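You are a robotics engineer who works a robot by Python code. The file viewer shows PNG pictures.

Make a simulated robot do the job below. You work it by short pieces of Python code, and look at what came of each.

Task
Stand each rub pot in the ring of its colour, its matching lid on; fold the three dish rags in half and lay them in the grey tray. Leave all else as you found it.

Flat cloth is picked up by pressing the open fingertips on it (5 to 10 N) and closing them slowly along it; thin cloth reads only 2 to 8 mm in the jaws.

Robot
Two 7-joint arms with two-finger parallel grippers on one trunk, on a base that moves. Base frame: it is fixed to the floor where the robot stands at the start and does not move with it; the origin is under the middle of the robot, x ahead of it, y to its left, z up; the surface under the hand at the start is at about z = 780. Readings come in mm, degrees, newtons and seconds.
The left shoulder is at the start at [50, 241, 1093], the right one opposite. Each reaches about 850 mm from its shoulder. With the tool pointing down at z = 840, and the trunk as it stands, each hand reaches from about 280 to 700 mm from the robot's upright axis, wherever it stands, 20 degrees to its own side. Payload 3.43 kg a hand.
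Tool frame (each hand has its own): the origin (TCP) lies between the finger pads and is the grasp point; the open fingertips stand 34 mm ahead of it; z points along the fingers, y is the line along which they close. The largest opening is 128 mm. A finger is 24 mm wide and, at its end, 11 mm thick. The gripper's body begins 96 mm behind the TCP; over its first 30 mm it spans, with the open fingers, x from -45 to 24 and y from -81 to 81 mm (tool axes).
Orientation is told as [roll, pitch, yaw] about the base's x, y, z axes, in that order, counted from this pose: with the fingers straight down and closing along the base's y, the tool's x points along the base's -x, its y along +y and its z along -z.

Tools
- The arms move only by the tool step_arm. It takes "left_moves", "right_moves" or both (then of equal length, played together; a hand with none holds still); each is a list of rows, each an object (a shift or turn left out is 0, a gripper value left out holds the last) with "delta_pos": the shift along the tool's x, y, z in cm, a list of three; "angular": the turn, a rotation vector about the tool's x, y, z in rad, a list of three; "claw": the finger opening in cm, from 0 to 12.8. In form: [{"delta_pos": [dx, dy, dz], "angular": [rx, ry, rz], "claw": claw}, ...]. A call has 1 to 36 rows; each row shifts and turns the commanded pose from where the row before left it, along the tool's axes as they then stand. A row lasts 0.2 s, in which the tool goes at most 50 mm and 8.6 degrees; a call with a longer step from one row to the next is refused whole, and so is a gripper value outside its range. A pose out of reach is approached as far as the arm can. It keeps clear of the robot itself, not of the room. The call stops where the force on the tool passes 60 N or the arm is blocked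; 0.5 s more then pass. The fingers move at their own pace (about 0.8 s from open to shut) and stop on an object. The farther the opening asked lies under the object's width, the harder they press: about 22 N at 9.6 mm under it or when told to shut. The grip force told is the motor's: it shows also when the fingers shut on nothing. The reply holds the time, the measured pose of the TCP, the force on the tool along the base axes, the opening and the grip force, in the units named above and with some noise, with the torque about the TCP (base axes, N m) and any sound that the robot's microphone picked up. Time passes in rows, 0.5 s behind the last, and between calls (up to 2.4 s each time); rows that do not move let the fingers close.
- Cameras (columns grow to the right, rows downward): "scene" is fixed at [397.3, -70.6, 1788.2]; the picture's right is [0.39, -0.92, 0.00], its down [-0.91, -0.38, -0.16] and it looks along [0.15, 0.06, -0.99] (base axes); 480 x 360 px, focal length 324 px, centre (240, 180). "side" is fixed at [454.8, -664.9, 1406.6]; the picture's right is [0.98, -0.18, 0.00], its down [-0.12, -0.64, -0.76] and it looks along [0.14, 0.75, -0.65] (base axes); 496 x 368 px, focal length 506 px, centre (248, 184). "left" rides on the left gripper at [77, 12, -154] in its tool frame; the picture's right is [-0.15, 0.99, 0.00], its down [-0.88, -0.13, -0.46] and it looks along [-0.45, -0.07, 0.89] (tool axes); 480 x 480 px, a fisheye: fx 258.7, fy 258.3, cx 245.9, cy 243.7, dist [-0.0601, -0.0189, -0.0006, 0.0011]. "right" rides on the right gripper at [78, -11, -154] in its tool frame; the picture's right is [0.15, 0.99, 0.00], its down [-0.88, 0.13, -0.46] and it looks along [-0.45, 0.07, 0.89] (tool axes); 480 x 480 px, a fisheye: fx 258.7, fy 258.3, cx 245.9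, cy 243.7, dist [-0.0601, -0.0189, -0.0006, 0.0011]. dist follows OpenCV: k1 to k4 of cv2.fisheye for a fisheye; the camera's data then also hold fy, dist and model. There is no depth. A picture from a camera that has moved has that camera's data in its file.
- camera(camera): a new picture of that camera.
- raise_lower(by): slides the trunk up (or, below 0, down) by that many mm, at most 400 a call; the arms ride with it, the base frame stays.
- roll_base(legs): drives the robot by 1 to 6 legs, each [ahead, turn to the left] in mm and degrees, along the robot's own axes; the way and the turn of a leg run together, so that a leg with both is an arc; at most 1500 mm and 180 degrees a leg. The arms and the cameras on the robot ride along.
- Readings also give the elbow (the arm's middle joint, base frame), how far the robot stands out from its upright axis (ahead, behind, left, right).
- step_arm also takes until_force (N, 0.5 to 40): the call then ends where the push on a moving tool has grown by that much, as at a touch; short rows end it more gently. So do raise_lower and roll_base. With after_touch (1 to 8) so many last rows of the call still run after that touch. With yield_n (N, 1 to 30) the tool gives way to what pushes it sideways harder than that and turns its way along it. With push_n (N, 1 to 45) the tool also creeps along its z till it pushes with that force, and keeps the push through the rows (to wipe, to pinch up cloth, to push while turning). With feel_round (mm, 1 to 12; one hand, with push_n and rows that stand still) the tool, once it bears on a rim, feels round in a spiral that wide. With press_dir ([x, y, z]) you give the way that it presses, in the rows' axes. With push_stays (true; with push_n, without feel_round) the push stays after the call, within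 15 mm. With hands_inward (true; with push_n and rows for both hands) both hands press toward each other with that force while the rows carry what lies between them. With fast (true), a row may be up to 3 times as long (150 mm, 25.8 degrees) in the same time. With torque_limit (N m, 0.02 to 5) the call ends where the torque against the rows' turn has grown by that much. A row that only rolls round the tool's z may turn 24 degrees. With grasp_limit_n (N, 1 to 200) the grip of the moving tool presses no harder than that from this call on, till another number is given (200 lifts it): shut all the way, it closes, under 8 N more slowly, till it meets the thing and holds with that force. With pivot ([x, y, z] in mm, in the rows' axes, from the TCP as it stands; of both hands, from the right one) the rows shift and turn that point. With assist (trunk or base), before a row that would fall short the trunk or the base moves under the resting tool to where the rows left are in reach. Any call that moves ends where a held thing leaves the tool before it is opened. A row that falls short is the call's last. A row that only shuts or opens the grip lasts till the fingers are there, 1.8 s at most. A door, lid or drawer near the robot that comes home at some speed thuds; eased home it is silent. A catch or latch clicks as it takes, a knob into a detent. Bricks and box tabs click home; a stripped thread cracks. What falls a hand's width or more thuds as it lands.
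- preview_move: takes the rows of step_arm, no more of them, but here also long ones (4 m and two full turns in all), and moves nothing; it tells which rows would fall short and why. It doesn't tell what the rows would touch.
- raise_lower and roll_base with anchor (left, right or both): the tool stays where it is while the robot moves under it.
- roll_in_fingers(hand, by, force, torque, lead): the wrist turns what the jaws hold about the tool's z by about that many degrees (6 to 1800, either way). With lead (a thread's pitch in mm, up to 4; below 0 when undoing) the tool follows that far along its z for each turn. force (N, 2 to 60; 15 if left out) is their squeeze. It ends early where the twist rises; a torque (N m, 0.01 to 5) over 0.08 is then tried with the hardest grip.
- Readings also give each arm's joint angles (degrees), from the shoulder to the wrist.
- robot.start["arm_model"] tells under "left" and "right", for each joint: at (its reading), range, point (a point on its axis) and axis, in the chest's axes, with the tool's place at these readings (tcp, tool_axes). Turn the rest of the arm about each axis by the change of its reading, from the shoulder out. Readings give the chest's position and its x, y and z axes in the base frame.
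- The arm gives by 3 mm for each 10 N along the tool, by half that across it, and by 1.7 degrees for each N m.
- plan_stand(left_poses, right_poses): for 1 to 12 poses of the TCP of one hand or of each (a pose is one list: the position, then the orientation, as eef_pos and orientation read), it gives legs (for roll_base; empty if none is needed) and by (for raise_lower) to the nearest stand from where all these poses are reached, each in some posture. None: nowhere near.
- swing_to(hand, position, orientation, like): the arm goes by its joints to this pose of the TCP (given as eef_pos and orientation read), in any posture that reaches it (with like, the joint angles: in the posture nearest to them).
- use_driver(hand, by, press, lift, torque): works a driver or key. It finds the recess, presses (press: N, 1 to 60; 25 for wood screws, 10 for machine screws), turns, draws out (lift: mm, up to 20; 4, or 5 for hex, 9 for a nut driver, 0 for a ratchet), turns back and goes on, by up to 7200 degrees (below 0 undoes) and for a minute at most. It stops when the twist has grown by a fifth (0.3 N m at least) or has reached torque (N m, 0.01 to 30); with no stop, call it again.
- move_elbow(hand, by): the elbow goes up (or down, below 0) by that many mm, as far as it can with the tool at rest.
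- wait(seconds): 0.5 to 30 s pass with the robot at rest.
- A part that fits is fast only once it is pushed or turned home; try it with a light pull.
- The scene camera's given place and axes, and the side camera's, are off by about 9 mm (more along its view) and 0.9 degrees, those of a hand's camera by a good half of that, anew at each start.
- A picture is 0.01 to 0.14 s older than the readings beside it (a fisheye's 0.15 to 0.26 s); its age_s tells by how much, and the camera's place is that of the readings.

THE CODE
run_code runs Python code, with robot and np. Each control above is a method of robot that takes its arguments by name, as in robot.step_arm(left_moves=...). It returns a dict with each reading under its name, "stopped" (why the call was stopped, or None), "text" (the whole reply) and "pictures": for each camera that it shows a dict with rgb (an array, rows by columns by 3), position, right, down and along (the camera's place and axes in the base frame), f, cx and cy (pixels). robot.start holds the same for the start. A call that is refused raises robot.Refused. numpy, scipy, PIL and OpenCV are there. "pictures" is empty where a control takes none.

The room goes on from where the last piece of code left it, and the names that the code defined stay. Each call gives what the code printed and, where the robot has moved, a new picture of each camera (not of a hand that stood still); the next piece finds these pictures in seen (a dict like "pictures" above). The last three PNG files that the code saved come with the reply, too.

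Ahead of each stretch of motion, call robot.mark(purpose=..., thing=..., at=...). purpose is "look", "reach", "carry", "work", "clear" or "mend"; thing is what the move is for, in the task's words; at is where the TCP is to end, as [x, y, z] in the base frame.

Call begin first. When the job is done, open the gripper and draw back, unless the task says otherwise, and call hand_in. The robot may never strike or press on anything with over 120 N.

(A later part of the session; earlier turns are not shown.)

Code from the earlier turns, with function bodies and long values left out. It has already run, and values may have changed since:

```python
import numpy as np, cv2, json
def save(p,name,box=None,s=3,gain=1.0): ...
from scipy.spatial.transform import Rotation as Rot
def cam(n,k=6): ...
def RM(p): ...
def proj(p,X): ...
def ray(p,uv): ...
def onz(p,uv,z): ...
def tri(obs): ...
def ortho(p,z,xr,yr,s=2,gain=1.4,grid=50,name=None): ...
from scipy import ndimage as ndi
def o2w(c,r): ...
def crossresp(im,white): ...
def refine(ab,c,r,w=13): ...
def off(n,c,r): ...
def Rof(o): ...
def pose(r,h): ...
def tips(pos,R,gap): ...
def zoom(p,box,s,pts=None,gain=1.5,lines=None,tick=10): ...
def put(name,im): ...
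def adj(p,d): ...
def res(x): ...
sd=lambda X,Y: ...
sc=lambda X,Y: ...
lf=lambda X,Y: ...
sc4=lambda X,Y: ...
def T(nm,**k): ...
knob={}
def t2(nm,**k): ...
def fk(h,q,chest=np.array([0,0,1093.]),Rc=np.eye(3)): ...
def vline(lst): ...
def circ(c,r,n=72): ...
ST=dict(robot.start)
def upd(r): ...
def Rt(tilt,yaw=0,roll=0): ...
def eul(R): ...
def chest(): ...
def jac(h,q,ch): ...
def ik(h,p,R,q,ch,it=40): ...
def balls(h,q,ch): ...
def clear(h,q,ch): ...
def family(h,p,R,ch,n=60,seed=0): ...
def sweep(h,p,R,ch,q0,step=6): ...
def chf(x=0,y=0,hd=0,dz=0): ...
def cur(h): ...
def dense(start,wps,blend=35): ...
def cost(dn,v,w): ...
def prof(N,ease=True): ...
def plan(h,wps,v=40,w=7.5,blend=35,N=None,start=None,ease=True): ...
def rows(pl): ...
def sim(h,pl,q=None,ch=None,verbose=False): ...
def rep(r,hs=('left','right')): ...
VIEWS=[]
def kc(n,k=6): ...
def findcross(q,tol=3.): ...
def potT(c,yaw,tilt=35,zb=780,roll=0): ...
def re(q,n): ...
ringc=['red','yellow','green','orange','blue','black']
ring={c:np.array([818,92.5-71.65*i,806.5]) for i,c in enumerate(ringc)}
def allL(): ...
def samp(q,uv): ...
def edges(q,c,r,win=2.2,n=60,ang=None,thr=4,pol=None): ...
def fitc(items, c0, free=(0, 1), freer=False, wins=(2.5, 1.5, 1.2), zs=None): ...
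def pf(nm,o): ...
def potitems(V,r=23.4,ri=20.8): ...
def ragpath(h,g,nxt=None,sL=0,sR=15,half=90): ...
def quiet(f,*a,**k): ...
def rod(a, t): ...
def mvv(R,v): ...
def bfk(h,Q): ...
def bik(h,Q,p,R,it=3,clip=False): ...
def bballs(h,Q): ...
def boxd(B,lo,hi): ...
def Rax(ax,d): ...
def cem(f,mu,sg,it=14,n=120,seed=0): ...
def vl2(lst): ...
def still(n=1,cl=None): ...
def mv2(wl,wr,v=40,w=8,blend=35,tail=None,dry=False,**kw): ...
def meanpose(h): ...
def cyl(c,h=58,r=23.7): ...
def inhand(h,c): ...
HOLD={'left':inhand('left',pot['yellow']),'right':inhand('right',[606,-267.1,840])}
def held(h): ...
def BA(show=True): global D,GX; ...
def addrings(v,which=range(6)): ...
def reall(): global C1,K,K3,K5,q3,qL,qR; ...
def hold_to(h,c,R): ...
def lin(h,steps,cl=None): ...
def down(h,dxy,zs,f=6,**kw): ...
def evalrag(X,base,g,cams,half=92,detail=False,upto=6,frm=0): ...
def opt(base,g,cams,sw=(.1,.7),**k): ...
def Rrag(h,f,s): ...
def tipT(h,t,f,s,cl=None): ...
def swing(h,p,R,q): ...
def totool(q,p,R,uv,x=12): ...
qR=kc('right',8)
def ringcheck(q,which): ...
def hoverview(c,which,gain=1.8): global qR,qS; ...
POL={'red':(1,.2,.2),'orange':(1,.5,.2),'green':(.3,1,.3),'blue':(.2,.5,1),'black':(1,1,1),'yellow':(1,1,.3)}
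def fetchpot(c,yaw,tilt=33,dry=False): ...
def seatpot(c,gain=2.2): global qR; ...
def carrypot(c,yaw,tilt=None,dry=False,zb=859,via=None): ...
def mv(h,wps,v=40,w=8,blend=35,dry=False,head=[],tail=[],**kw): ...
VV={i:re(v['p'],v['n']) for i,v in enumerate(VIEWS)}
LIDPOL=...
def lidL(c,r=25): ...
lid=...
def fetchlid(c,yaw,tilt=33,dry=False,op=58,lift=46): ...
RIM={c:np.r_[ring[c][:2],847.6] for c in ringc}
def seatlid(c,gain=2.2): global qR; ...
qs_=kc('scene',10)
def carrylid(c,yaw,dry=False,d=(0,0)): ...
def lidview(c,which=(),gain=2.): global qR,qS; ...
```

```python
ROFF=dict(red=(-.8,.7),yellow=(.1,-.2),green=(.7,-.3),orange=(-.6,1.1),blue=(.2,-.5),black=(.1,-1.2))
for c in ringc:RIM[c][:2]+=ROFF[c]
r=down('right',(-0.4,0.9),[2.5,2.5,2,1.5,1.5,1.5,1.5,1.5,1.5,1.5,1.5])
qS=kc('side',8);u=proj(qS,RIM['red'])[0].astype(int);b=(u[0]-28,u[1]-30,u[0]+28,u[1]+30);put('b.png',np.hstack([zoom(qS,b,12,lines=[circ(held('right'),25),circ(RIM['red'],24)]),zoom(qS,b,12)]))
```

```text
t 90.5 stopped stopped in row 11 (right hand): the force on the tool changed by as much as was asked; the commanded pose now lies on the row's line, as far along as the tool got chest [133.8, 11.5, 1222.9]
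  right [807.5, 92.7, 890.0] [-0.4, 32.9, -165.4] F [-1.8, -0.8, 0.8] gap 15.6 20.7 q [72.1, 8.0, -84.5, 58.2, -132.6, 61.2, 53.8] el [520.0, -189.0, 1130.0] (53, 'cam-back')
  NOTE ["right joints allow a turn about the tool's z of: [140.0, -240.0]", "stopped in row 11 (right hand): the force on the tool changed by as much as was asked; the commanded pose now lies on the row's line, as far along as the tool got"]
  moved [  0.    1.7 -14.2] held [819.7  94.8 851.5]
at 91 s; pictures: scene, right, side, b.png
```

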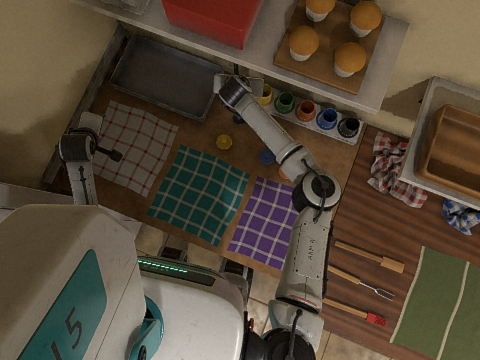

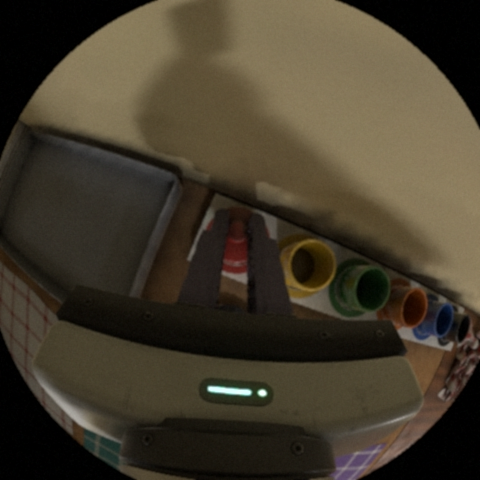

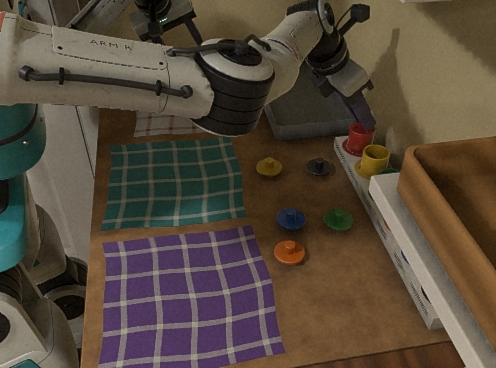

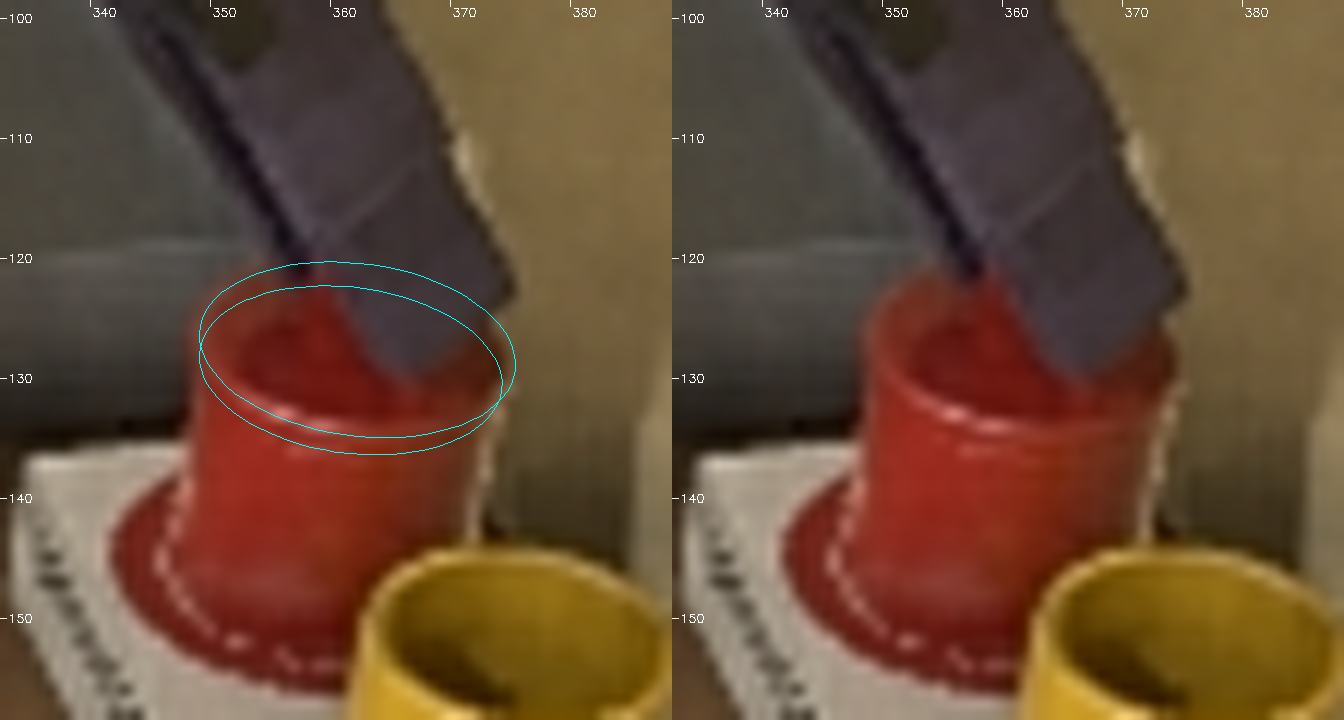

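```python
robot.mark(purpose='work',thing='red lid',at=list(cur('right')[0]))
r=rep(robot.step_arm(right_moves=lin('right',[[0,0,-1.5]]*3)+still(2)),('right',));print(held('right').round(1))
```

```text
t 91.6 stopped None chest [133.0, 11.2, 1223.1]
  right [807.4, 92.9, 889.8] [-0.3, 33.2, -165.4] F [-2.6, -2.2, 8.3] gap 15.6 20.3 q [72.0, 7.9, -84.6, 58.1, -133.0, 61.0, 54.0] el [520.0, -189.0, 1129.0] (54, 'cam-back')
  NOTE ["right joints allow a turn about the tool's z of: [130.0, -240.0]"]
[819.8  95.  851.4]
at 92 s; pictures: scene, side
```

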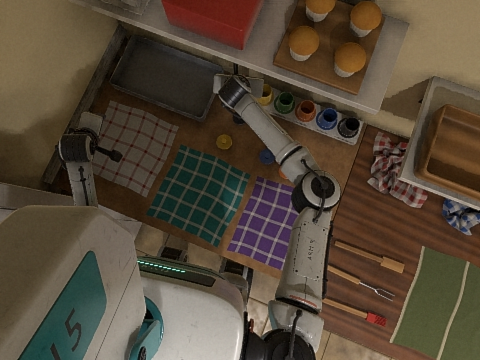

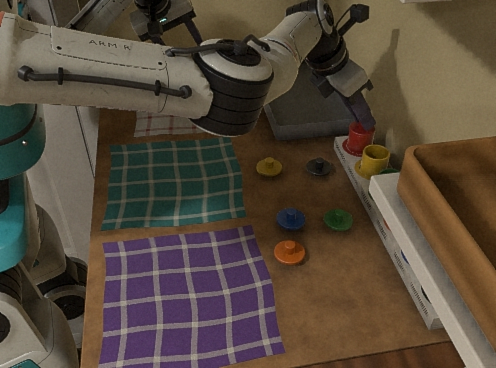

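```python
def fetchlid(c,yaw,tilt=33,dry=False,op=34,lift=26,head=None):
    p0,Rc=cur('right');p,R=potT(lid[c],yaw,tilt,zb=764.3,roll=180);f=np.array([np.cos(np.radians(yaw)),np.sin(np.radians(yaw)),0]);p=p-.5*f
    fc=Rc[:,2].copy();fc[2]=0;fc/=np.linalg.norm(fc)
    up=p0-10*fc+[0,0,lift];pre=p-4*f+[0,0,40]
    d=pre-up;d[2]=0;w=[(up,Rc,None,10)]
    k=min(.9,max(0.1,(up[0]-752)/max(up[0]-pre[0],1)))
    Rm=Rc@Rot.from_rotvec(k*Rot.from_matrix(Rc.T@R).as_rotvec()).as_matrix()
    w+=[(up+d*k,Rm,None,25),(pre,R,None,25),(p,R)]
    if dry: return mv('right',w,dry=True)
    robot.mark(purpose='reach',thing=c+' lid',at=list(p))
    return mv('right',w,v=34,head=(head or [])+still(1,op),tail=still(1)+still(2,7))
def seatlid(c,gain=2.2):
    global qR
    qR=kc('right',8);p,R=cur('right');c0=lid[c].copy();y=R[:,1];c0=c0-y*((c0-p)@y-1.3);f=np.cross(y,[0,0,1.]);f*=np.sign(f[0])
    prof_=[]
    for sg in(1,-1):
        s=np.arange(21,29,.1);I=np.mean([samp(qR,proj(qR,c0+np.outer(s,sg*f*np.cos(a)+y*np.sin(a)))) for a in np.radians([-9,-5,0,5,9])],0)
        g=ndi.gaussian_filter1d(np.linalg.norm(np.gradient(I,axis=0),axis=1),3);prof_.append(s[g.argmax()])
    dx=(prof_[0]-prof_[1])/2;print('   edges',np.round(prof_,1),'dx',round(dx,1))
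    cc=c0+f*dx;HOLD['right']=inhand('right',cc);print('   lid',cc.round(1),'prior',lid[c],'in hand',HOLD['right'][0].round(1))
    put('a.png',np.hstack([zoom(qR,(195,188,280,283),8,gain=gain,lines=[circ(cc,25),circ(cc+[0,0,16],8)]),zoom(qR,(195,188,280,283),8,gain=gain)]))
fetchlid('black',15,35,dry=True);r=fetchlid('black',15,35,head=lin('right',[[0,0,4.5]]));seatlid('black',3)
u=proj(qR,RIM['red'])[0].astype(int);put('b.png',zoom(qR,(u[0]-60,u[1]-50,u[0]+90,u[1]+60),7,gain=2))
```

```text
sim right 7 rows; clear (37, 'wrist-shelf') err 0.0 jmargin 16 end q [  64.   19.  -91.   83. -148.   65.   73.] elbow [ 503. -251. 1091.]
t 95.2 stopped None chest [133.9, 11.5, 1223.0]
  right [716.5, 63.8, 829.5] [0.1, 34.6, -164.9] F [-0.8, -1.2, 0.8] gap 15.6 18.3 q [63.3, 19.1, -89.7, 83.7, -147.9, 65.3, 72.2] el [503.0, -252.0, 1088.0] (85, 'elbow-shelfR')
  NOTE ["right joints allow a turn about the tool's z of: [120.0, -280.0]"]
  aim [717.2  64.6 829. ] err [-0.7 -0.8  0.5]
   edges [28.9 21.7] dx 3.6
   lid [733.   66.8 790.5] prior [729.   67.8 790.5] in hand [-8.4  1.3 41.6]
at 95 s; pictures: scene, right, side, a.png, b.png
```

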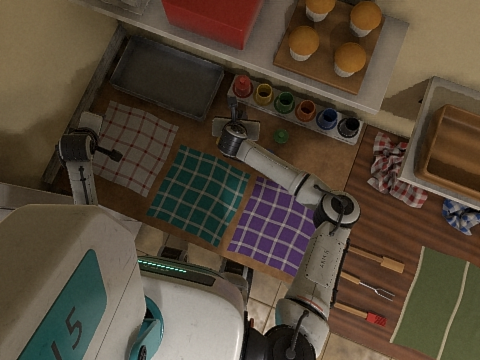

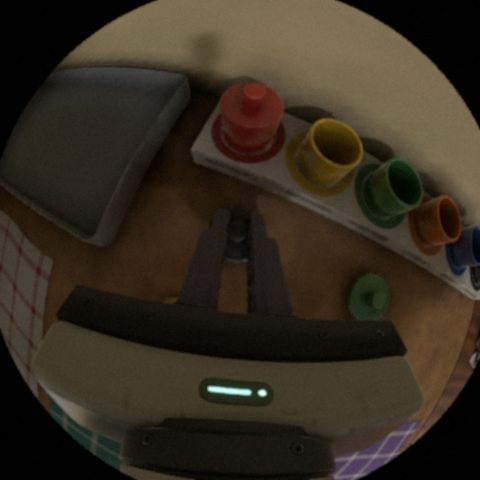

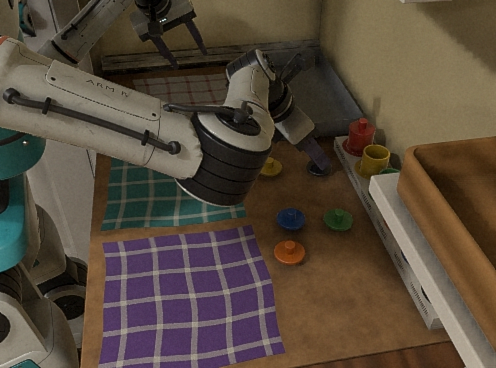

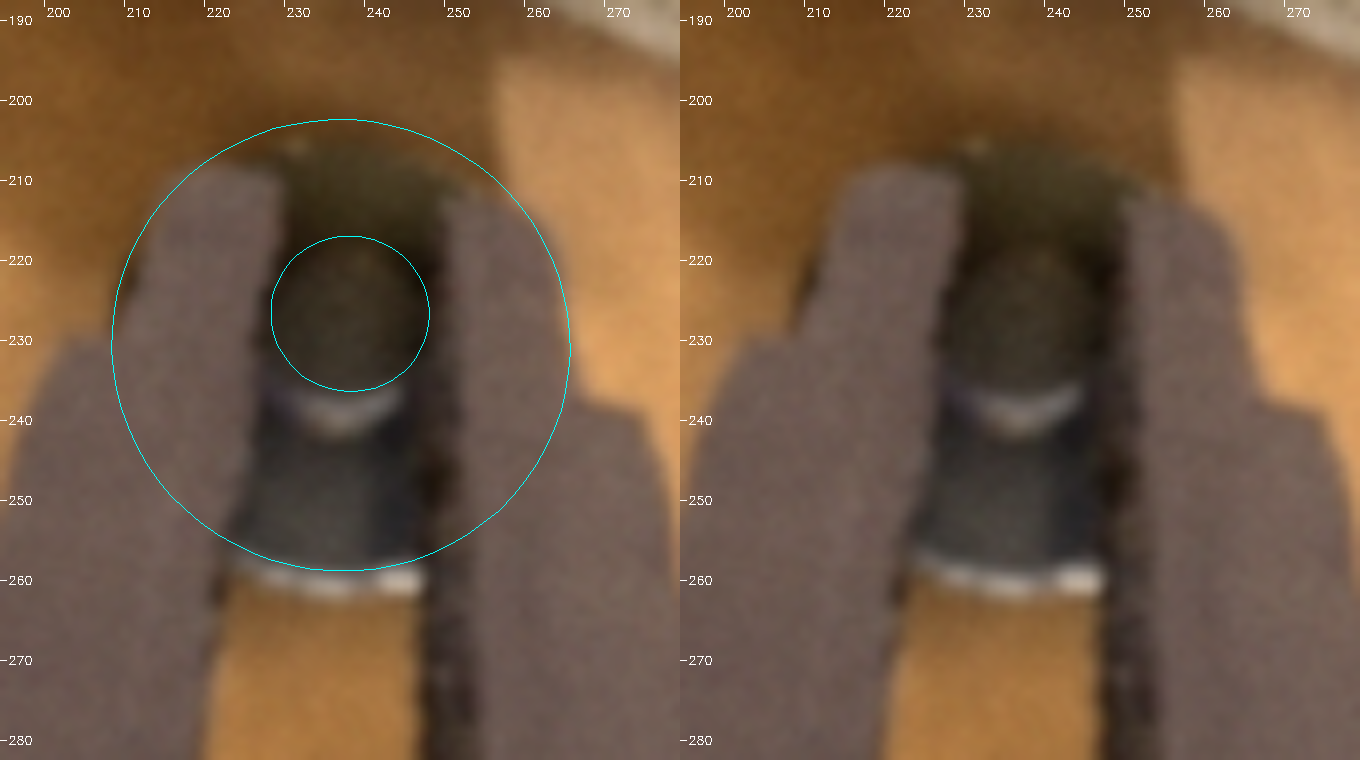

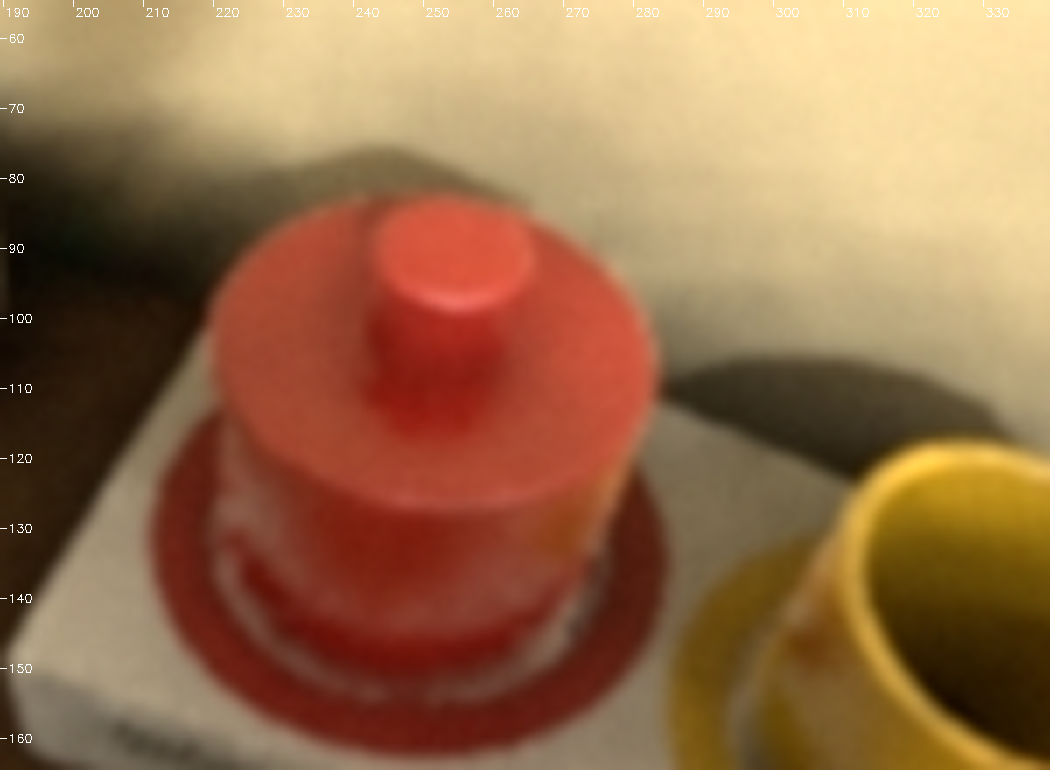

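```python
def setlid(vmid):
    p,R=cur('right');X=onz(qR,(237.2,vmid),790.5)[0];y=R[:,1];X=X-y*((X-p)@y-1.3);HOLD['right']=inhand('right',X);print('lid',X.round(1),HOLD['right'][0].round(1))
setlid(233.4)
for yaw in(-40,-45):carrylid('black',yaw,dry=True)
r=carrylid('black',-42,d=(-.6,-1.0));lidview('black',['blue','orange'],2.5)
```

```text
lid [730.2  66.1 790.5] [-10.8   1.3  40. ]
sim right 13 rows; clear (32, 'fore-shelfR') err 0.0 jmargin 17 end q [  68.   42.  -78.   77. -140.   82.   89.] elbow [ 483. -367. 1135.]
sim right 13 rows; clear (26, 'body-back') err 0.0 jmargin 17 end q [  68.   39.  -77.   74. -141.   85.   92.] elbow [ 489. -355. 1133.]
t 98.4 stopped None chest [134.0, 11.4, 1223.6]
  right [811.0, -258.5, 902.7] [-0.1, 34.6, 138.0] F [0.2, -1.3, 0.0] gap 15.6 18.5 q [67.8, 41.0, -77.5, 76.2, -140.4, 82.7, 90.4] el [484.0, -363.0, 1135.0] (31, 'body-back')
  NOTE ["right joints allow a turn about the tool's z of: [100.0, -280.0]"]
  aim [ 810.4 -258.4  903.5] err [ 0.6 -0.1 -0.8]
held model [ 820.4 -268.7  863.7] rim [ 820.4 -267.6  847.6]
   own ring [-0.2  0.8  0. ] 14 0.17
   rim blue [-0.9 -0.2  0. ] -0.2 35 0.09
   rim orange [ 14.3 -13.1   0. ] 15.6 18 0.28
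at 98 s; pictures: scene, right, side, a.png, b.png
```

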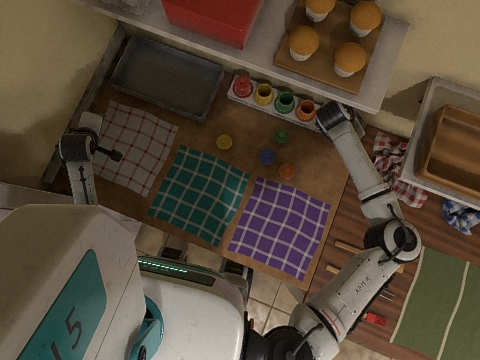

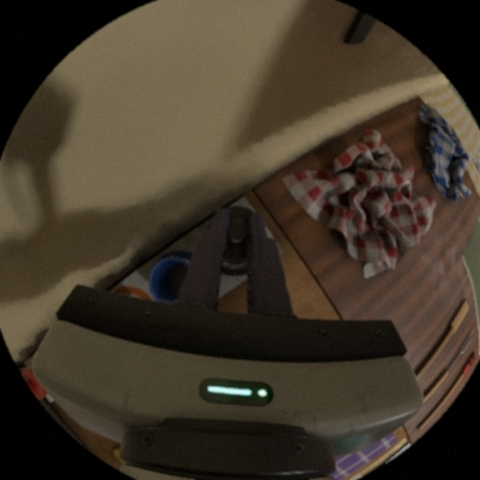

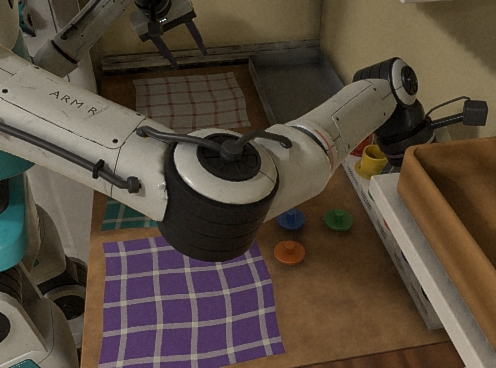

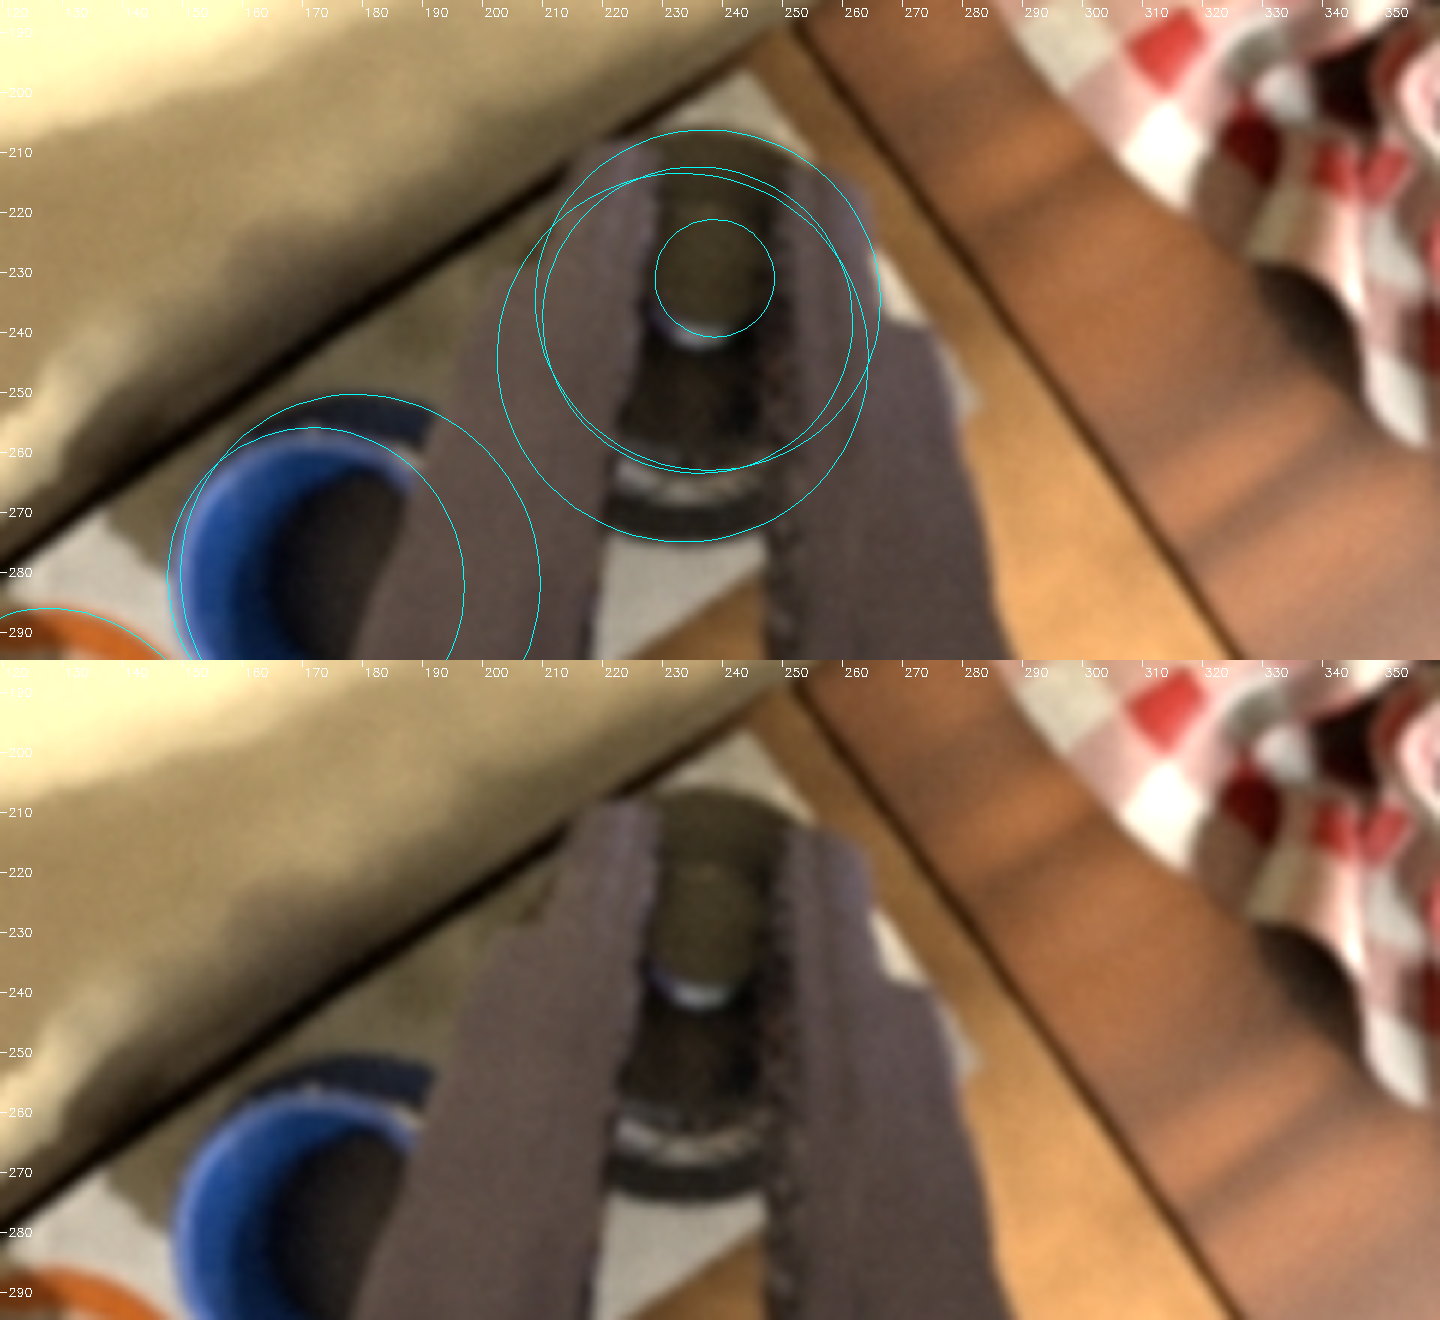

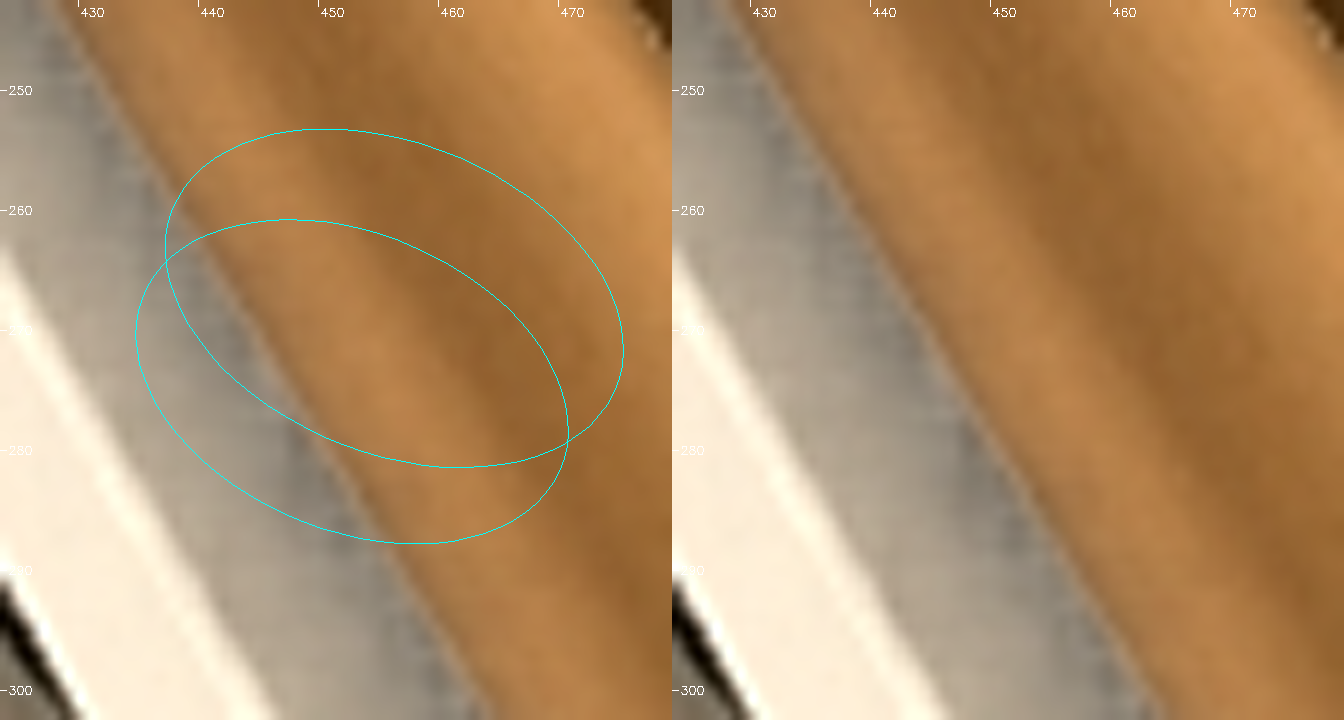

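```python
def lidsteps():
    z=held('right')[2]-851.4;return [(z-7.5)/3]*3+[1.5]*9
r=down('right',(-1.1,0.5),lidsteps())
def afterpress():
    if ST['stopped'] is None: return lin('right',[[0,0,3.]])
    return []
if abs(held('right')[2]-851.4)<1.3:
    fetchlid('orange',-5,32,dry=True);r=fetchlid('orange',-5,32,head=afterpress());seatlid('orange',2.2)
```

```text
t 101.4 stopped stopped in row 12 (right hand): the force on the tool changed by as much as was asked; the commanded pose now lies on the row's line, as far along as the tool got chest [133.9, 11.5, 1223.6]
  right [810.0, -257.6, 890.2] [0.0, 34.8, 138.1] F [-0.5, -0.8, 0.3] gap 15.6 18.2 q [66.7, 40.4, -77.9, 75.4, -141.4, 81.6, 91.2] el [484.0, -361.0, 1129.0] (32, 'body-back')
  NOTE ["right joints allow a turn about the tool's z of: [90.0, -280.0]", "stopped in row 12 (right hand): the force on the tool changed by as much as was asked; the commanded pose now lies on the row's line, as far along as the tool got"]
  moved [ -1.    0.9 -12.5] held [ 819.5 -267.9  851.2]
sim right 10 rows; clear (36, 'body-back') err 0.0 jmargin 8 end q [  54.   51.  -89.  120. -156.   79.   94.] elbow [ 433. -412. 1100.]
t 105.5 stopped None chest [134.0, 11.5, 1223.0]
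  right [609.4, -135.4, 829.7] [0.0, 32.1, 174.9] F [-0.6, -0.8, 0.0] gap 15.6 18.3 q [53.7, 50.9, -89.1, 120.7, -156.7, 79.5, 94.4] el [432.0, -412.0, 1098.0] (102, 'box-table')
  NOTE ["right joints allow a turn about the tool's z of: [90.0, -300.0]"]
  aim [ 610.3 -135.   829.5] err [-0.9 -0.4  0.2]
   edges [25.3 25. ] dx 0.2
   lid [ 620.6 -137.7  790.5] prior [ 620.6 -135.9  790.5] in hand [-11.2   1.3  39.2]
at 106 s; pictures: scene, right, side, a.png
```

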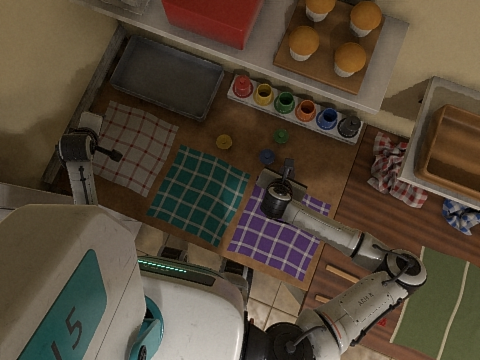

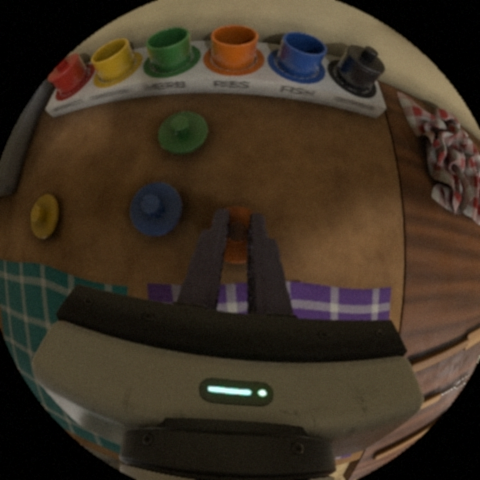

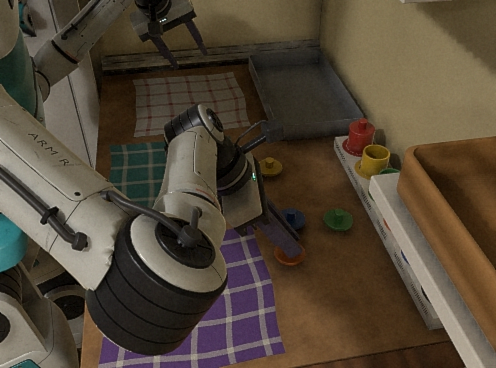

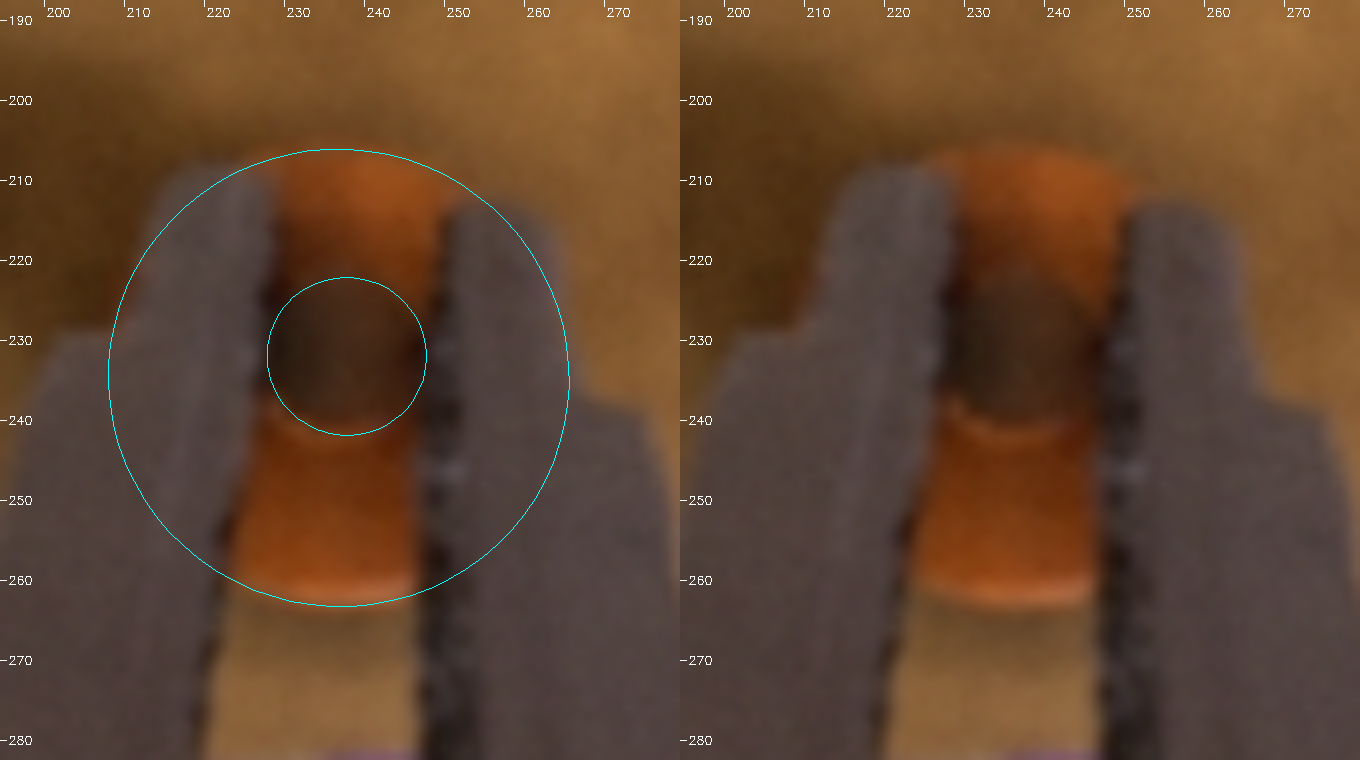

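```python
carrylid('orange',-2,dry=True);r=carrylid('orange',-2,d=(-.3,-.6));lidview('orange',['green','blue','yellow'],2.2)
```

```text
sim right 9 rows; clear (31, 'wrist-shelf') err 0.0 jmargin 9 end q [  70.   38.  -81.   83. -134.   68.   63.] elbow [ 494. -347. 1137.]
t 108.0 stopped None chest [134.0, 11.5, 1223.8]
  right [808.6, -120.2, 903.2] [-0.4, 31.8, 178.1] F [-0.7, -0.8, -0.3] gap 15.6 18.2 q [68.8, 37.8, -79.4, 82.5, -133.9, 68.1, 62.2] el [492.0, -347.0, 1134.0] (43, 'wrist-shelf')
  NOTE ["right joints allow a turn about the tool's z of: [130.0, -250.0]"]
  aim [ 808.  -120.1  903.7] err [ 0.6 -0.1 -0.5]
held model [ 819.7 -121.6  863.9] rim [ 819.6 -121.2  847.6]
   own ring [-0.8 -1.2  0. ] 18 0.25
   rim green [-0.5 -0.7  0. ] -0.1 62 0.1
   rim blue [-0.3 -0.5  0. ] -0.2 63 0.1
   rim yellow [-0.1 -1.   0. ] -0.4 63 0.11
at 108 s; pictures: scene, right, side, a.png, b.png
```

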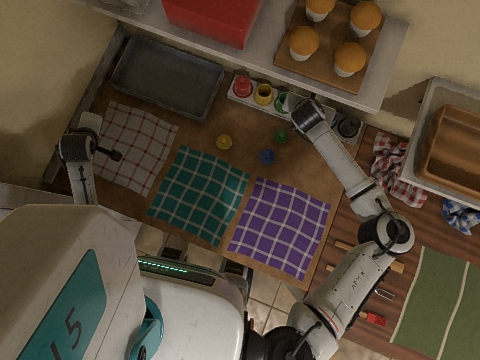

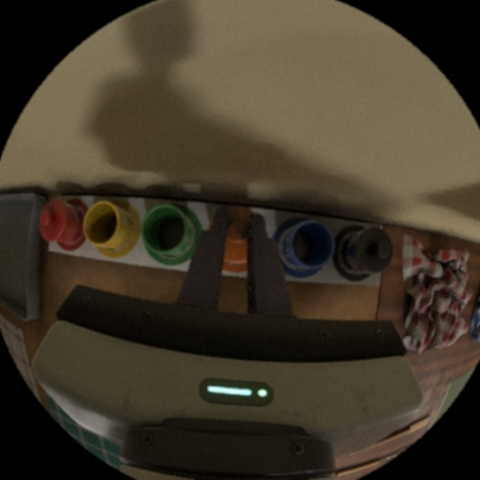

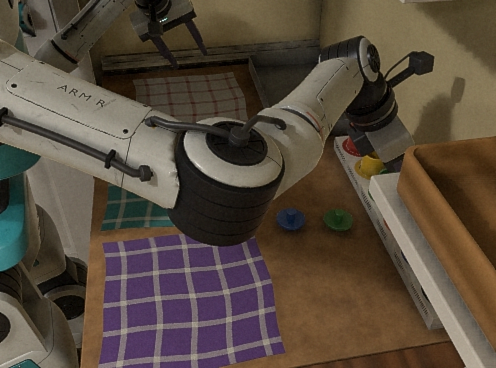

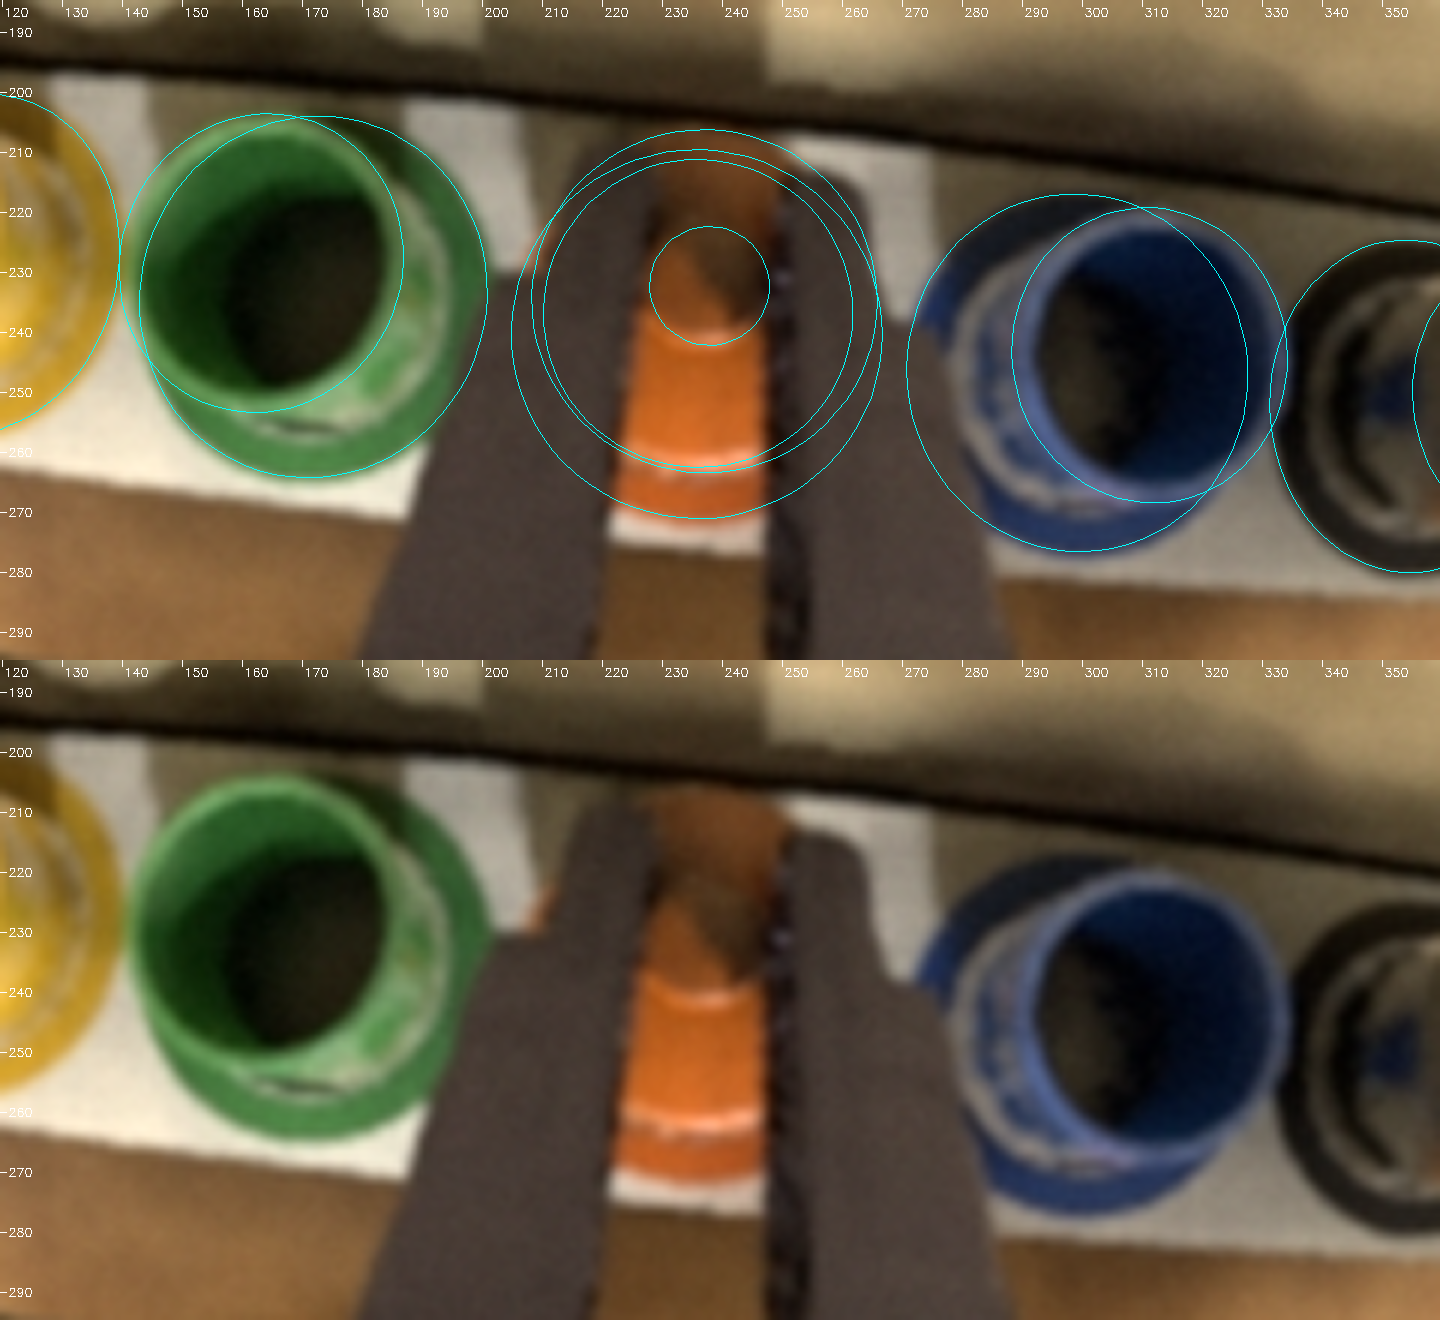

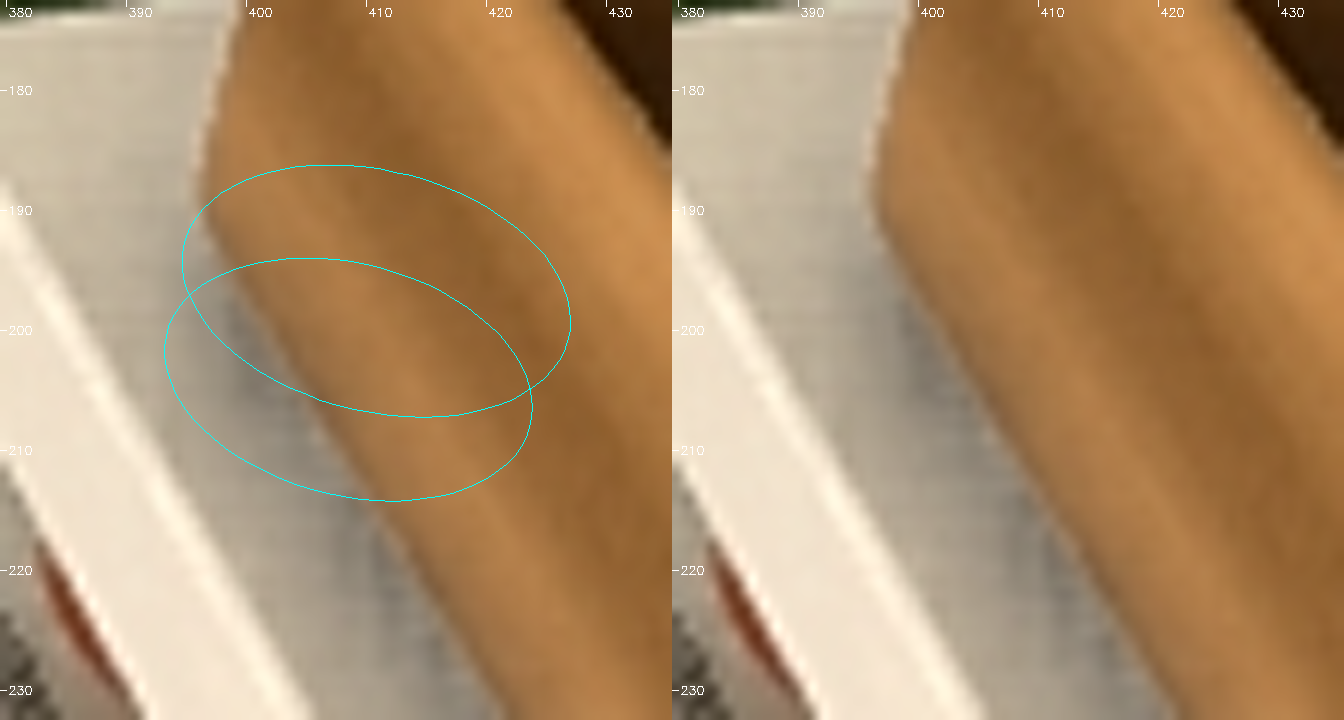

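```python
r=down('right',(-0.5,-0.3),lidsteps())
if abs(held('right')[2]-851.4)<1.3:
    fetchlid('blue',0,33,dry=True);r=fetchlid('blue',0,33,head=afterpress());seatlid('blue',2.5)
```

```text
t 110.8 stopped stopped in row 11 (right hand): the force on the tool changed by as much as was asked; the commanded pose now lies on the row's line, as far along as the tool got chest [133.8, 11.5, 1223.7]
  right [807.9, -119.8, 890.9] [-0.4, 31.9, 178.1] F [-1.2, -1.8, 1.5] gap 15.6 18.0 q [67.6, 37.4, -79.7, 81.7, -135.0, 66.9, 62.6] el [491.0, -346.0, 1128.0] (47, 'cam-back')
  NOTE ["right joints allow a turn about the tool's z of: [130.0, -260.0]", "stopped in row 11 (right hand): the force on the tool changed by as much as was asked; the commanded pose now lies on the row's line, as far along as the tool got"]
  moved [ -0.7   0.4 -12.3] held [ 819.1 -121.2  851.7]
sim right 9 rows; clear (33, 'wrist-shelf') err 0.0 jmargin 8 end q [  56.   38.  -89.  112. -156.   81.   91.] elbow [ 464. -355. 1081.]
t 114.7 stopped None chest [133.9, 11.5, 1224.6]
  right [631.0, -61.5, 828.5] [0.1, 32.9, 179.8] F [-0.7, -0.4, 0.1] gap 15.6 18.1 q [54.9, 38.2, -87.9, 111.7, -156.3, 81.2, 90.5] el [462.0, -354.0, 1078.0] (96, 'elbow-shelfR')
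  NOTE ["right joints allow a turn about the tool's z of: [90.0, -300.0]"]
  aim [630.7 -61.8 829.4] err [ 0.3  0.3 -0.9]
   edges [24.3 25.4] dx -0.6
   lid [641.1 -62.9 790.5] prior [641.7 -61.8 790.5] in hand [-12.1   1.3  37.4]
at 115 s; pictures: scene, right, side, a.png
```

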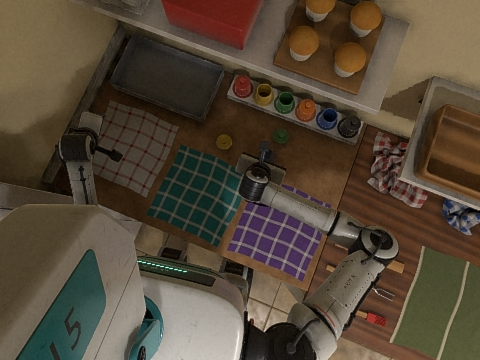

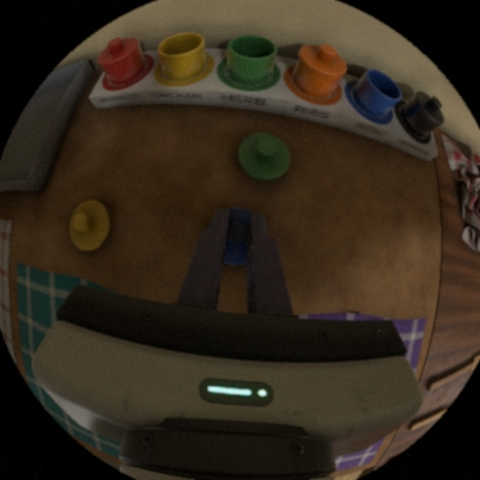

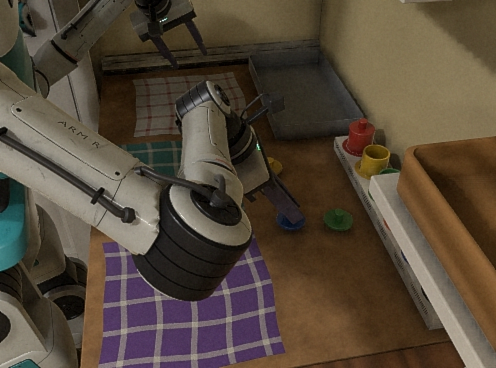

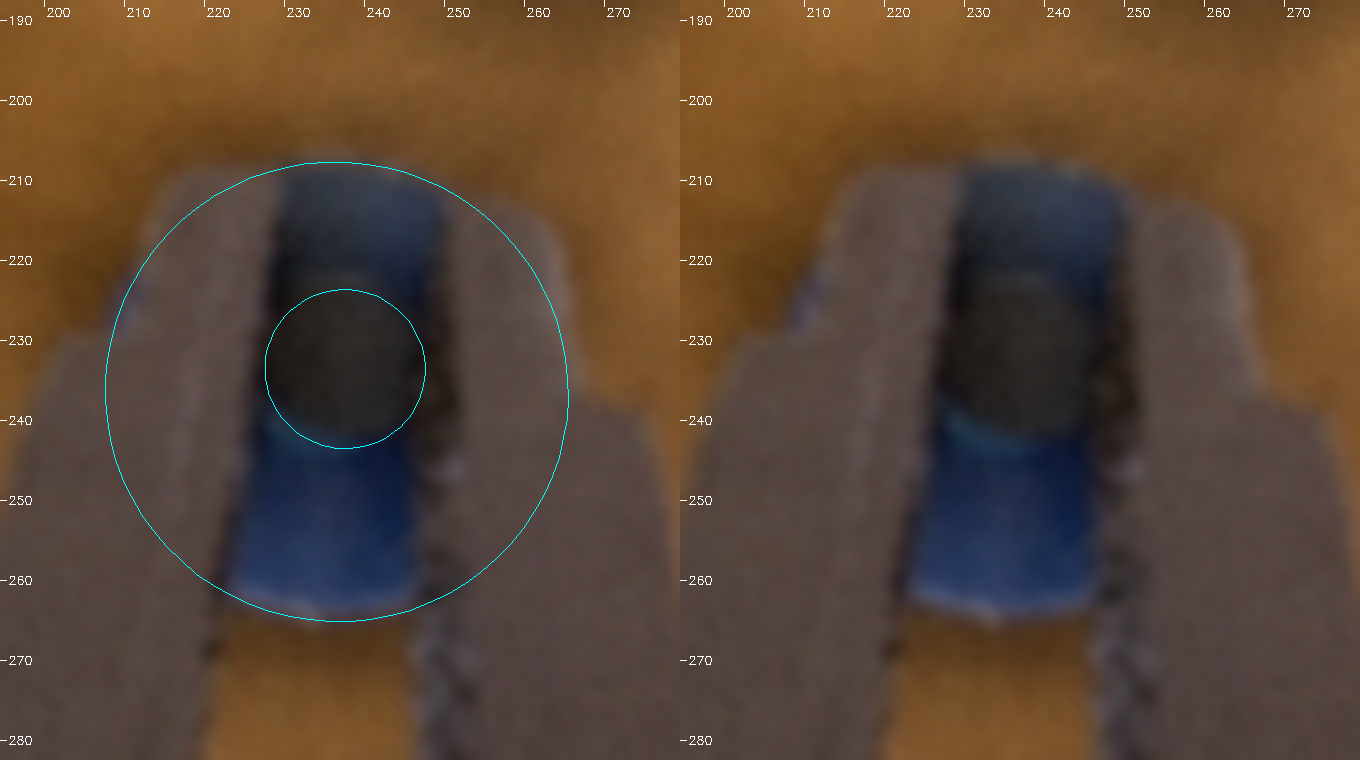

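```python
setlid(235.7)
carrylid('blue',-22,dry=True);r=carrylid('blue',-22,d=(-.4,-.6));lidview('blue',['green','yellow'],2.2)
```

```text
lid [641.5 -62.9 790.5] [-11.8   1.3  37.6]
sim right 10 rows; clear (32, 'wrist-shelf') err 0.0 jmargin 9 end q [  67.   40.  -76.   81. -139.   77.   77.] elbow [ 485. -358. 1130.]
t 117.2 stopped None chest [134.0, 11.5, 1223.3]
  right [810.6, -190.2, 902.7] [0.2, 33.4, 158.4] F [-1.1, -1.3, 0.3] gap 15.6 18.1 q [66.6, 40.0, -76.4, 81.8, -139.9, 76.7, 77.0] el [485.1, -359.0, 1128.0] (43, 'cam-back')
  NOTE ["right joints allow a turn about the tool's z of: [110.0, -270.0]"]
  aim [ 810.7 -190.3  902.5] err [-0.1  0.1  0.2]
held model [ 820.2 -195.5  864.8] rim [ 820.3 -194.8  847.6]
   own ring [-0.5  1.4  0. ] 16 0.14
   rim green [-0.4 -0.5  0. ] -0.5 48 0.1
   rim yellow [-0.2 -0.9  0. ] -0.8 63 0.19
at 117 s; pictures: scene, right, side, a.png, b.png
```

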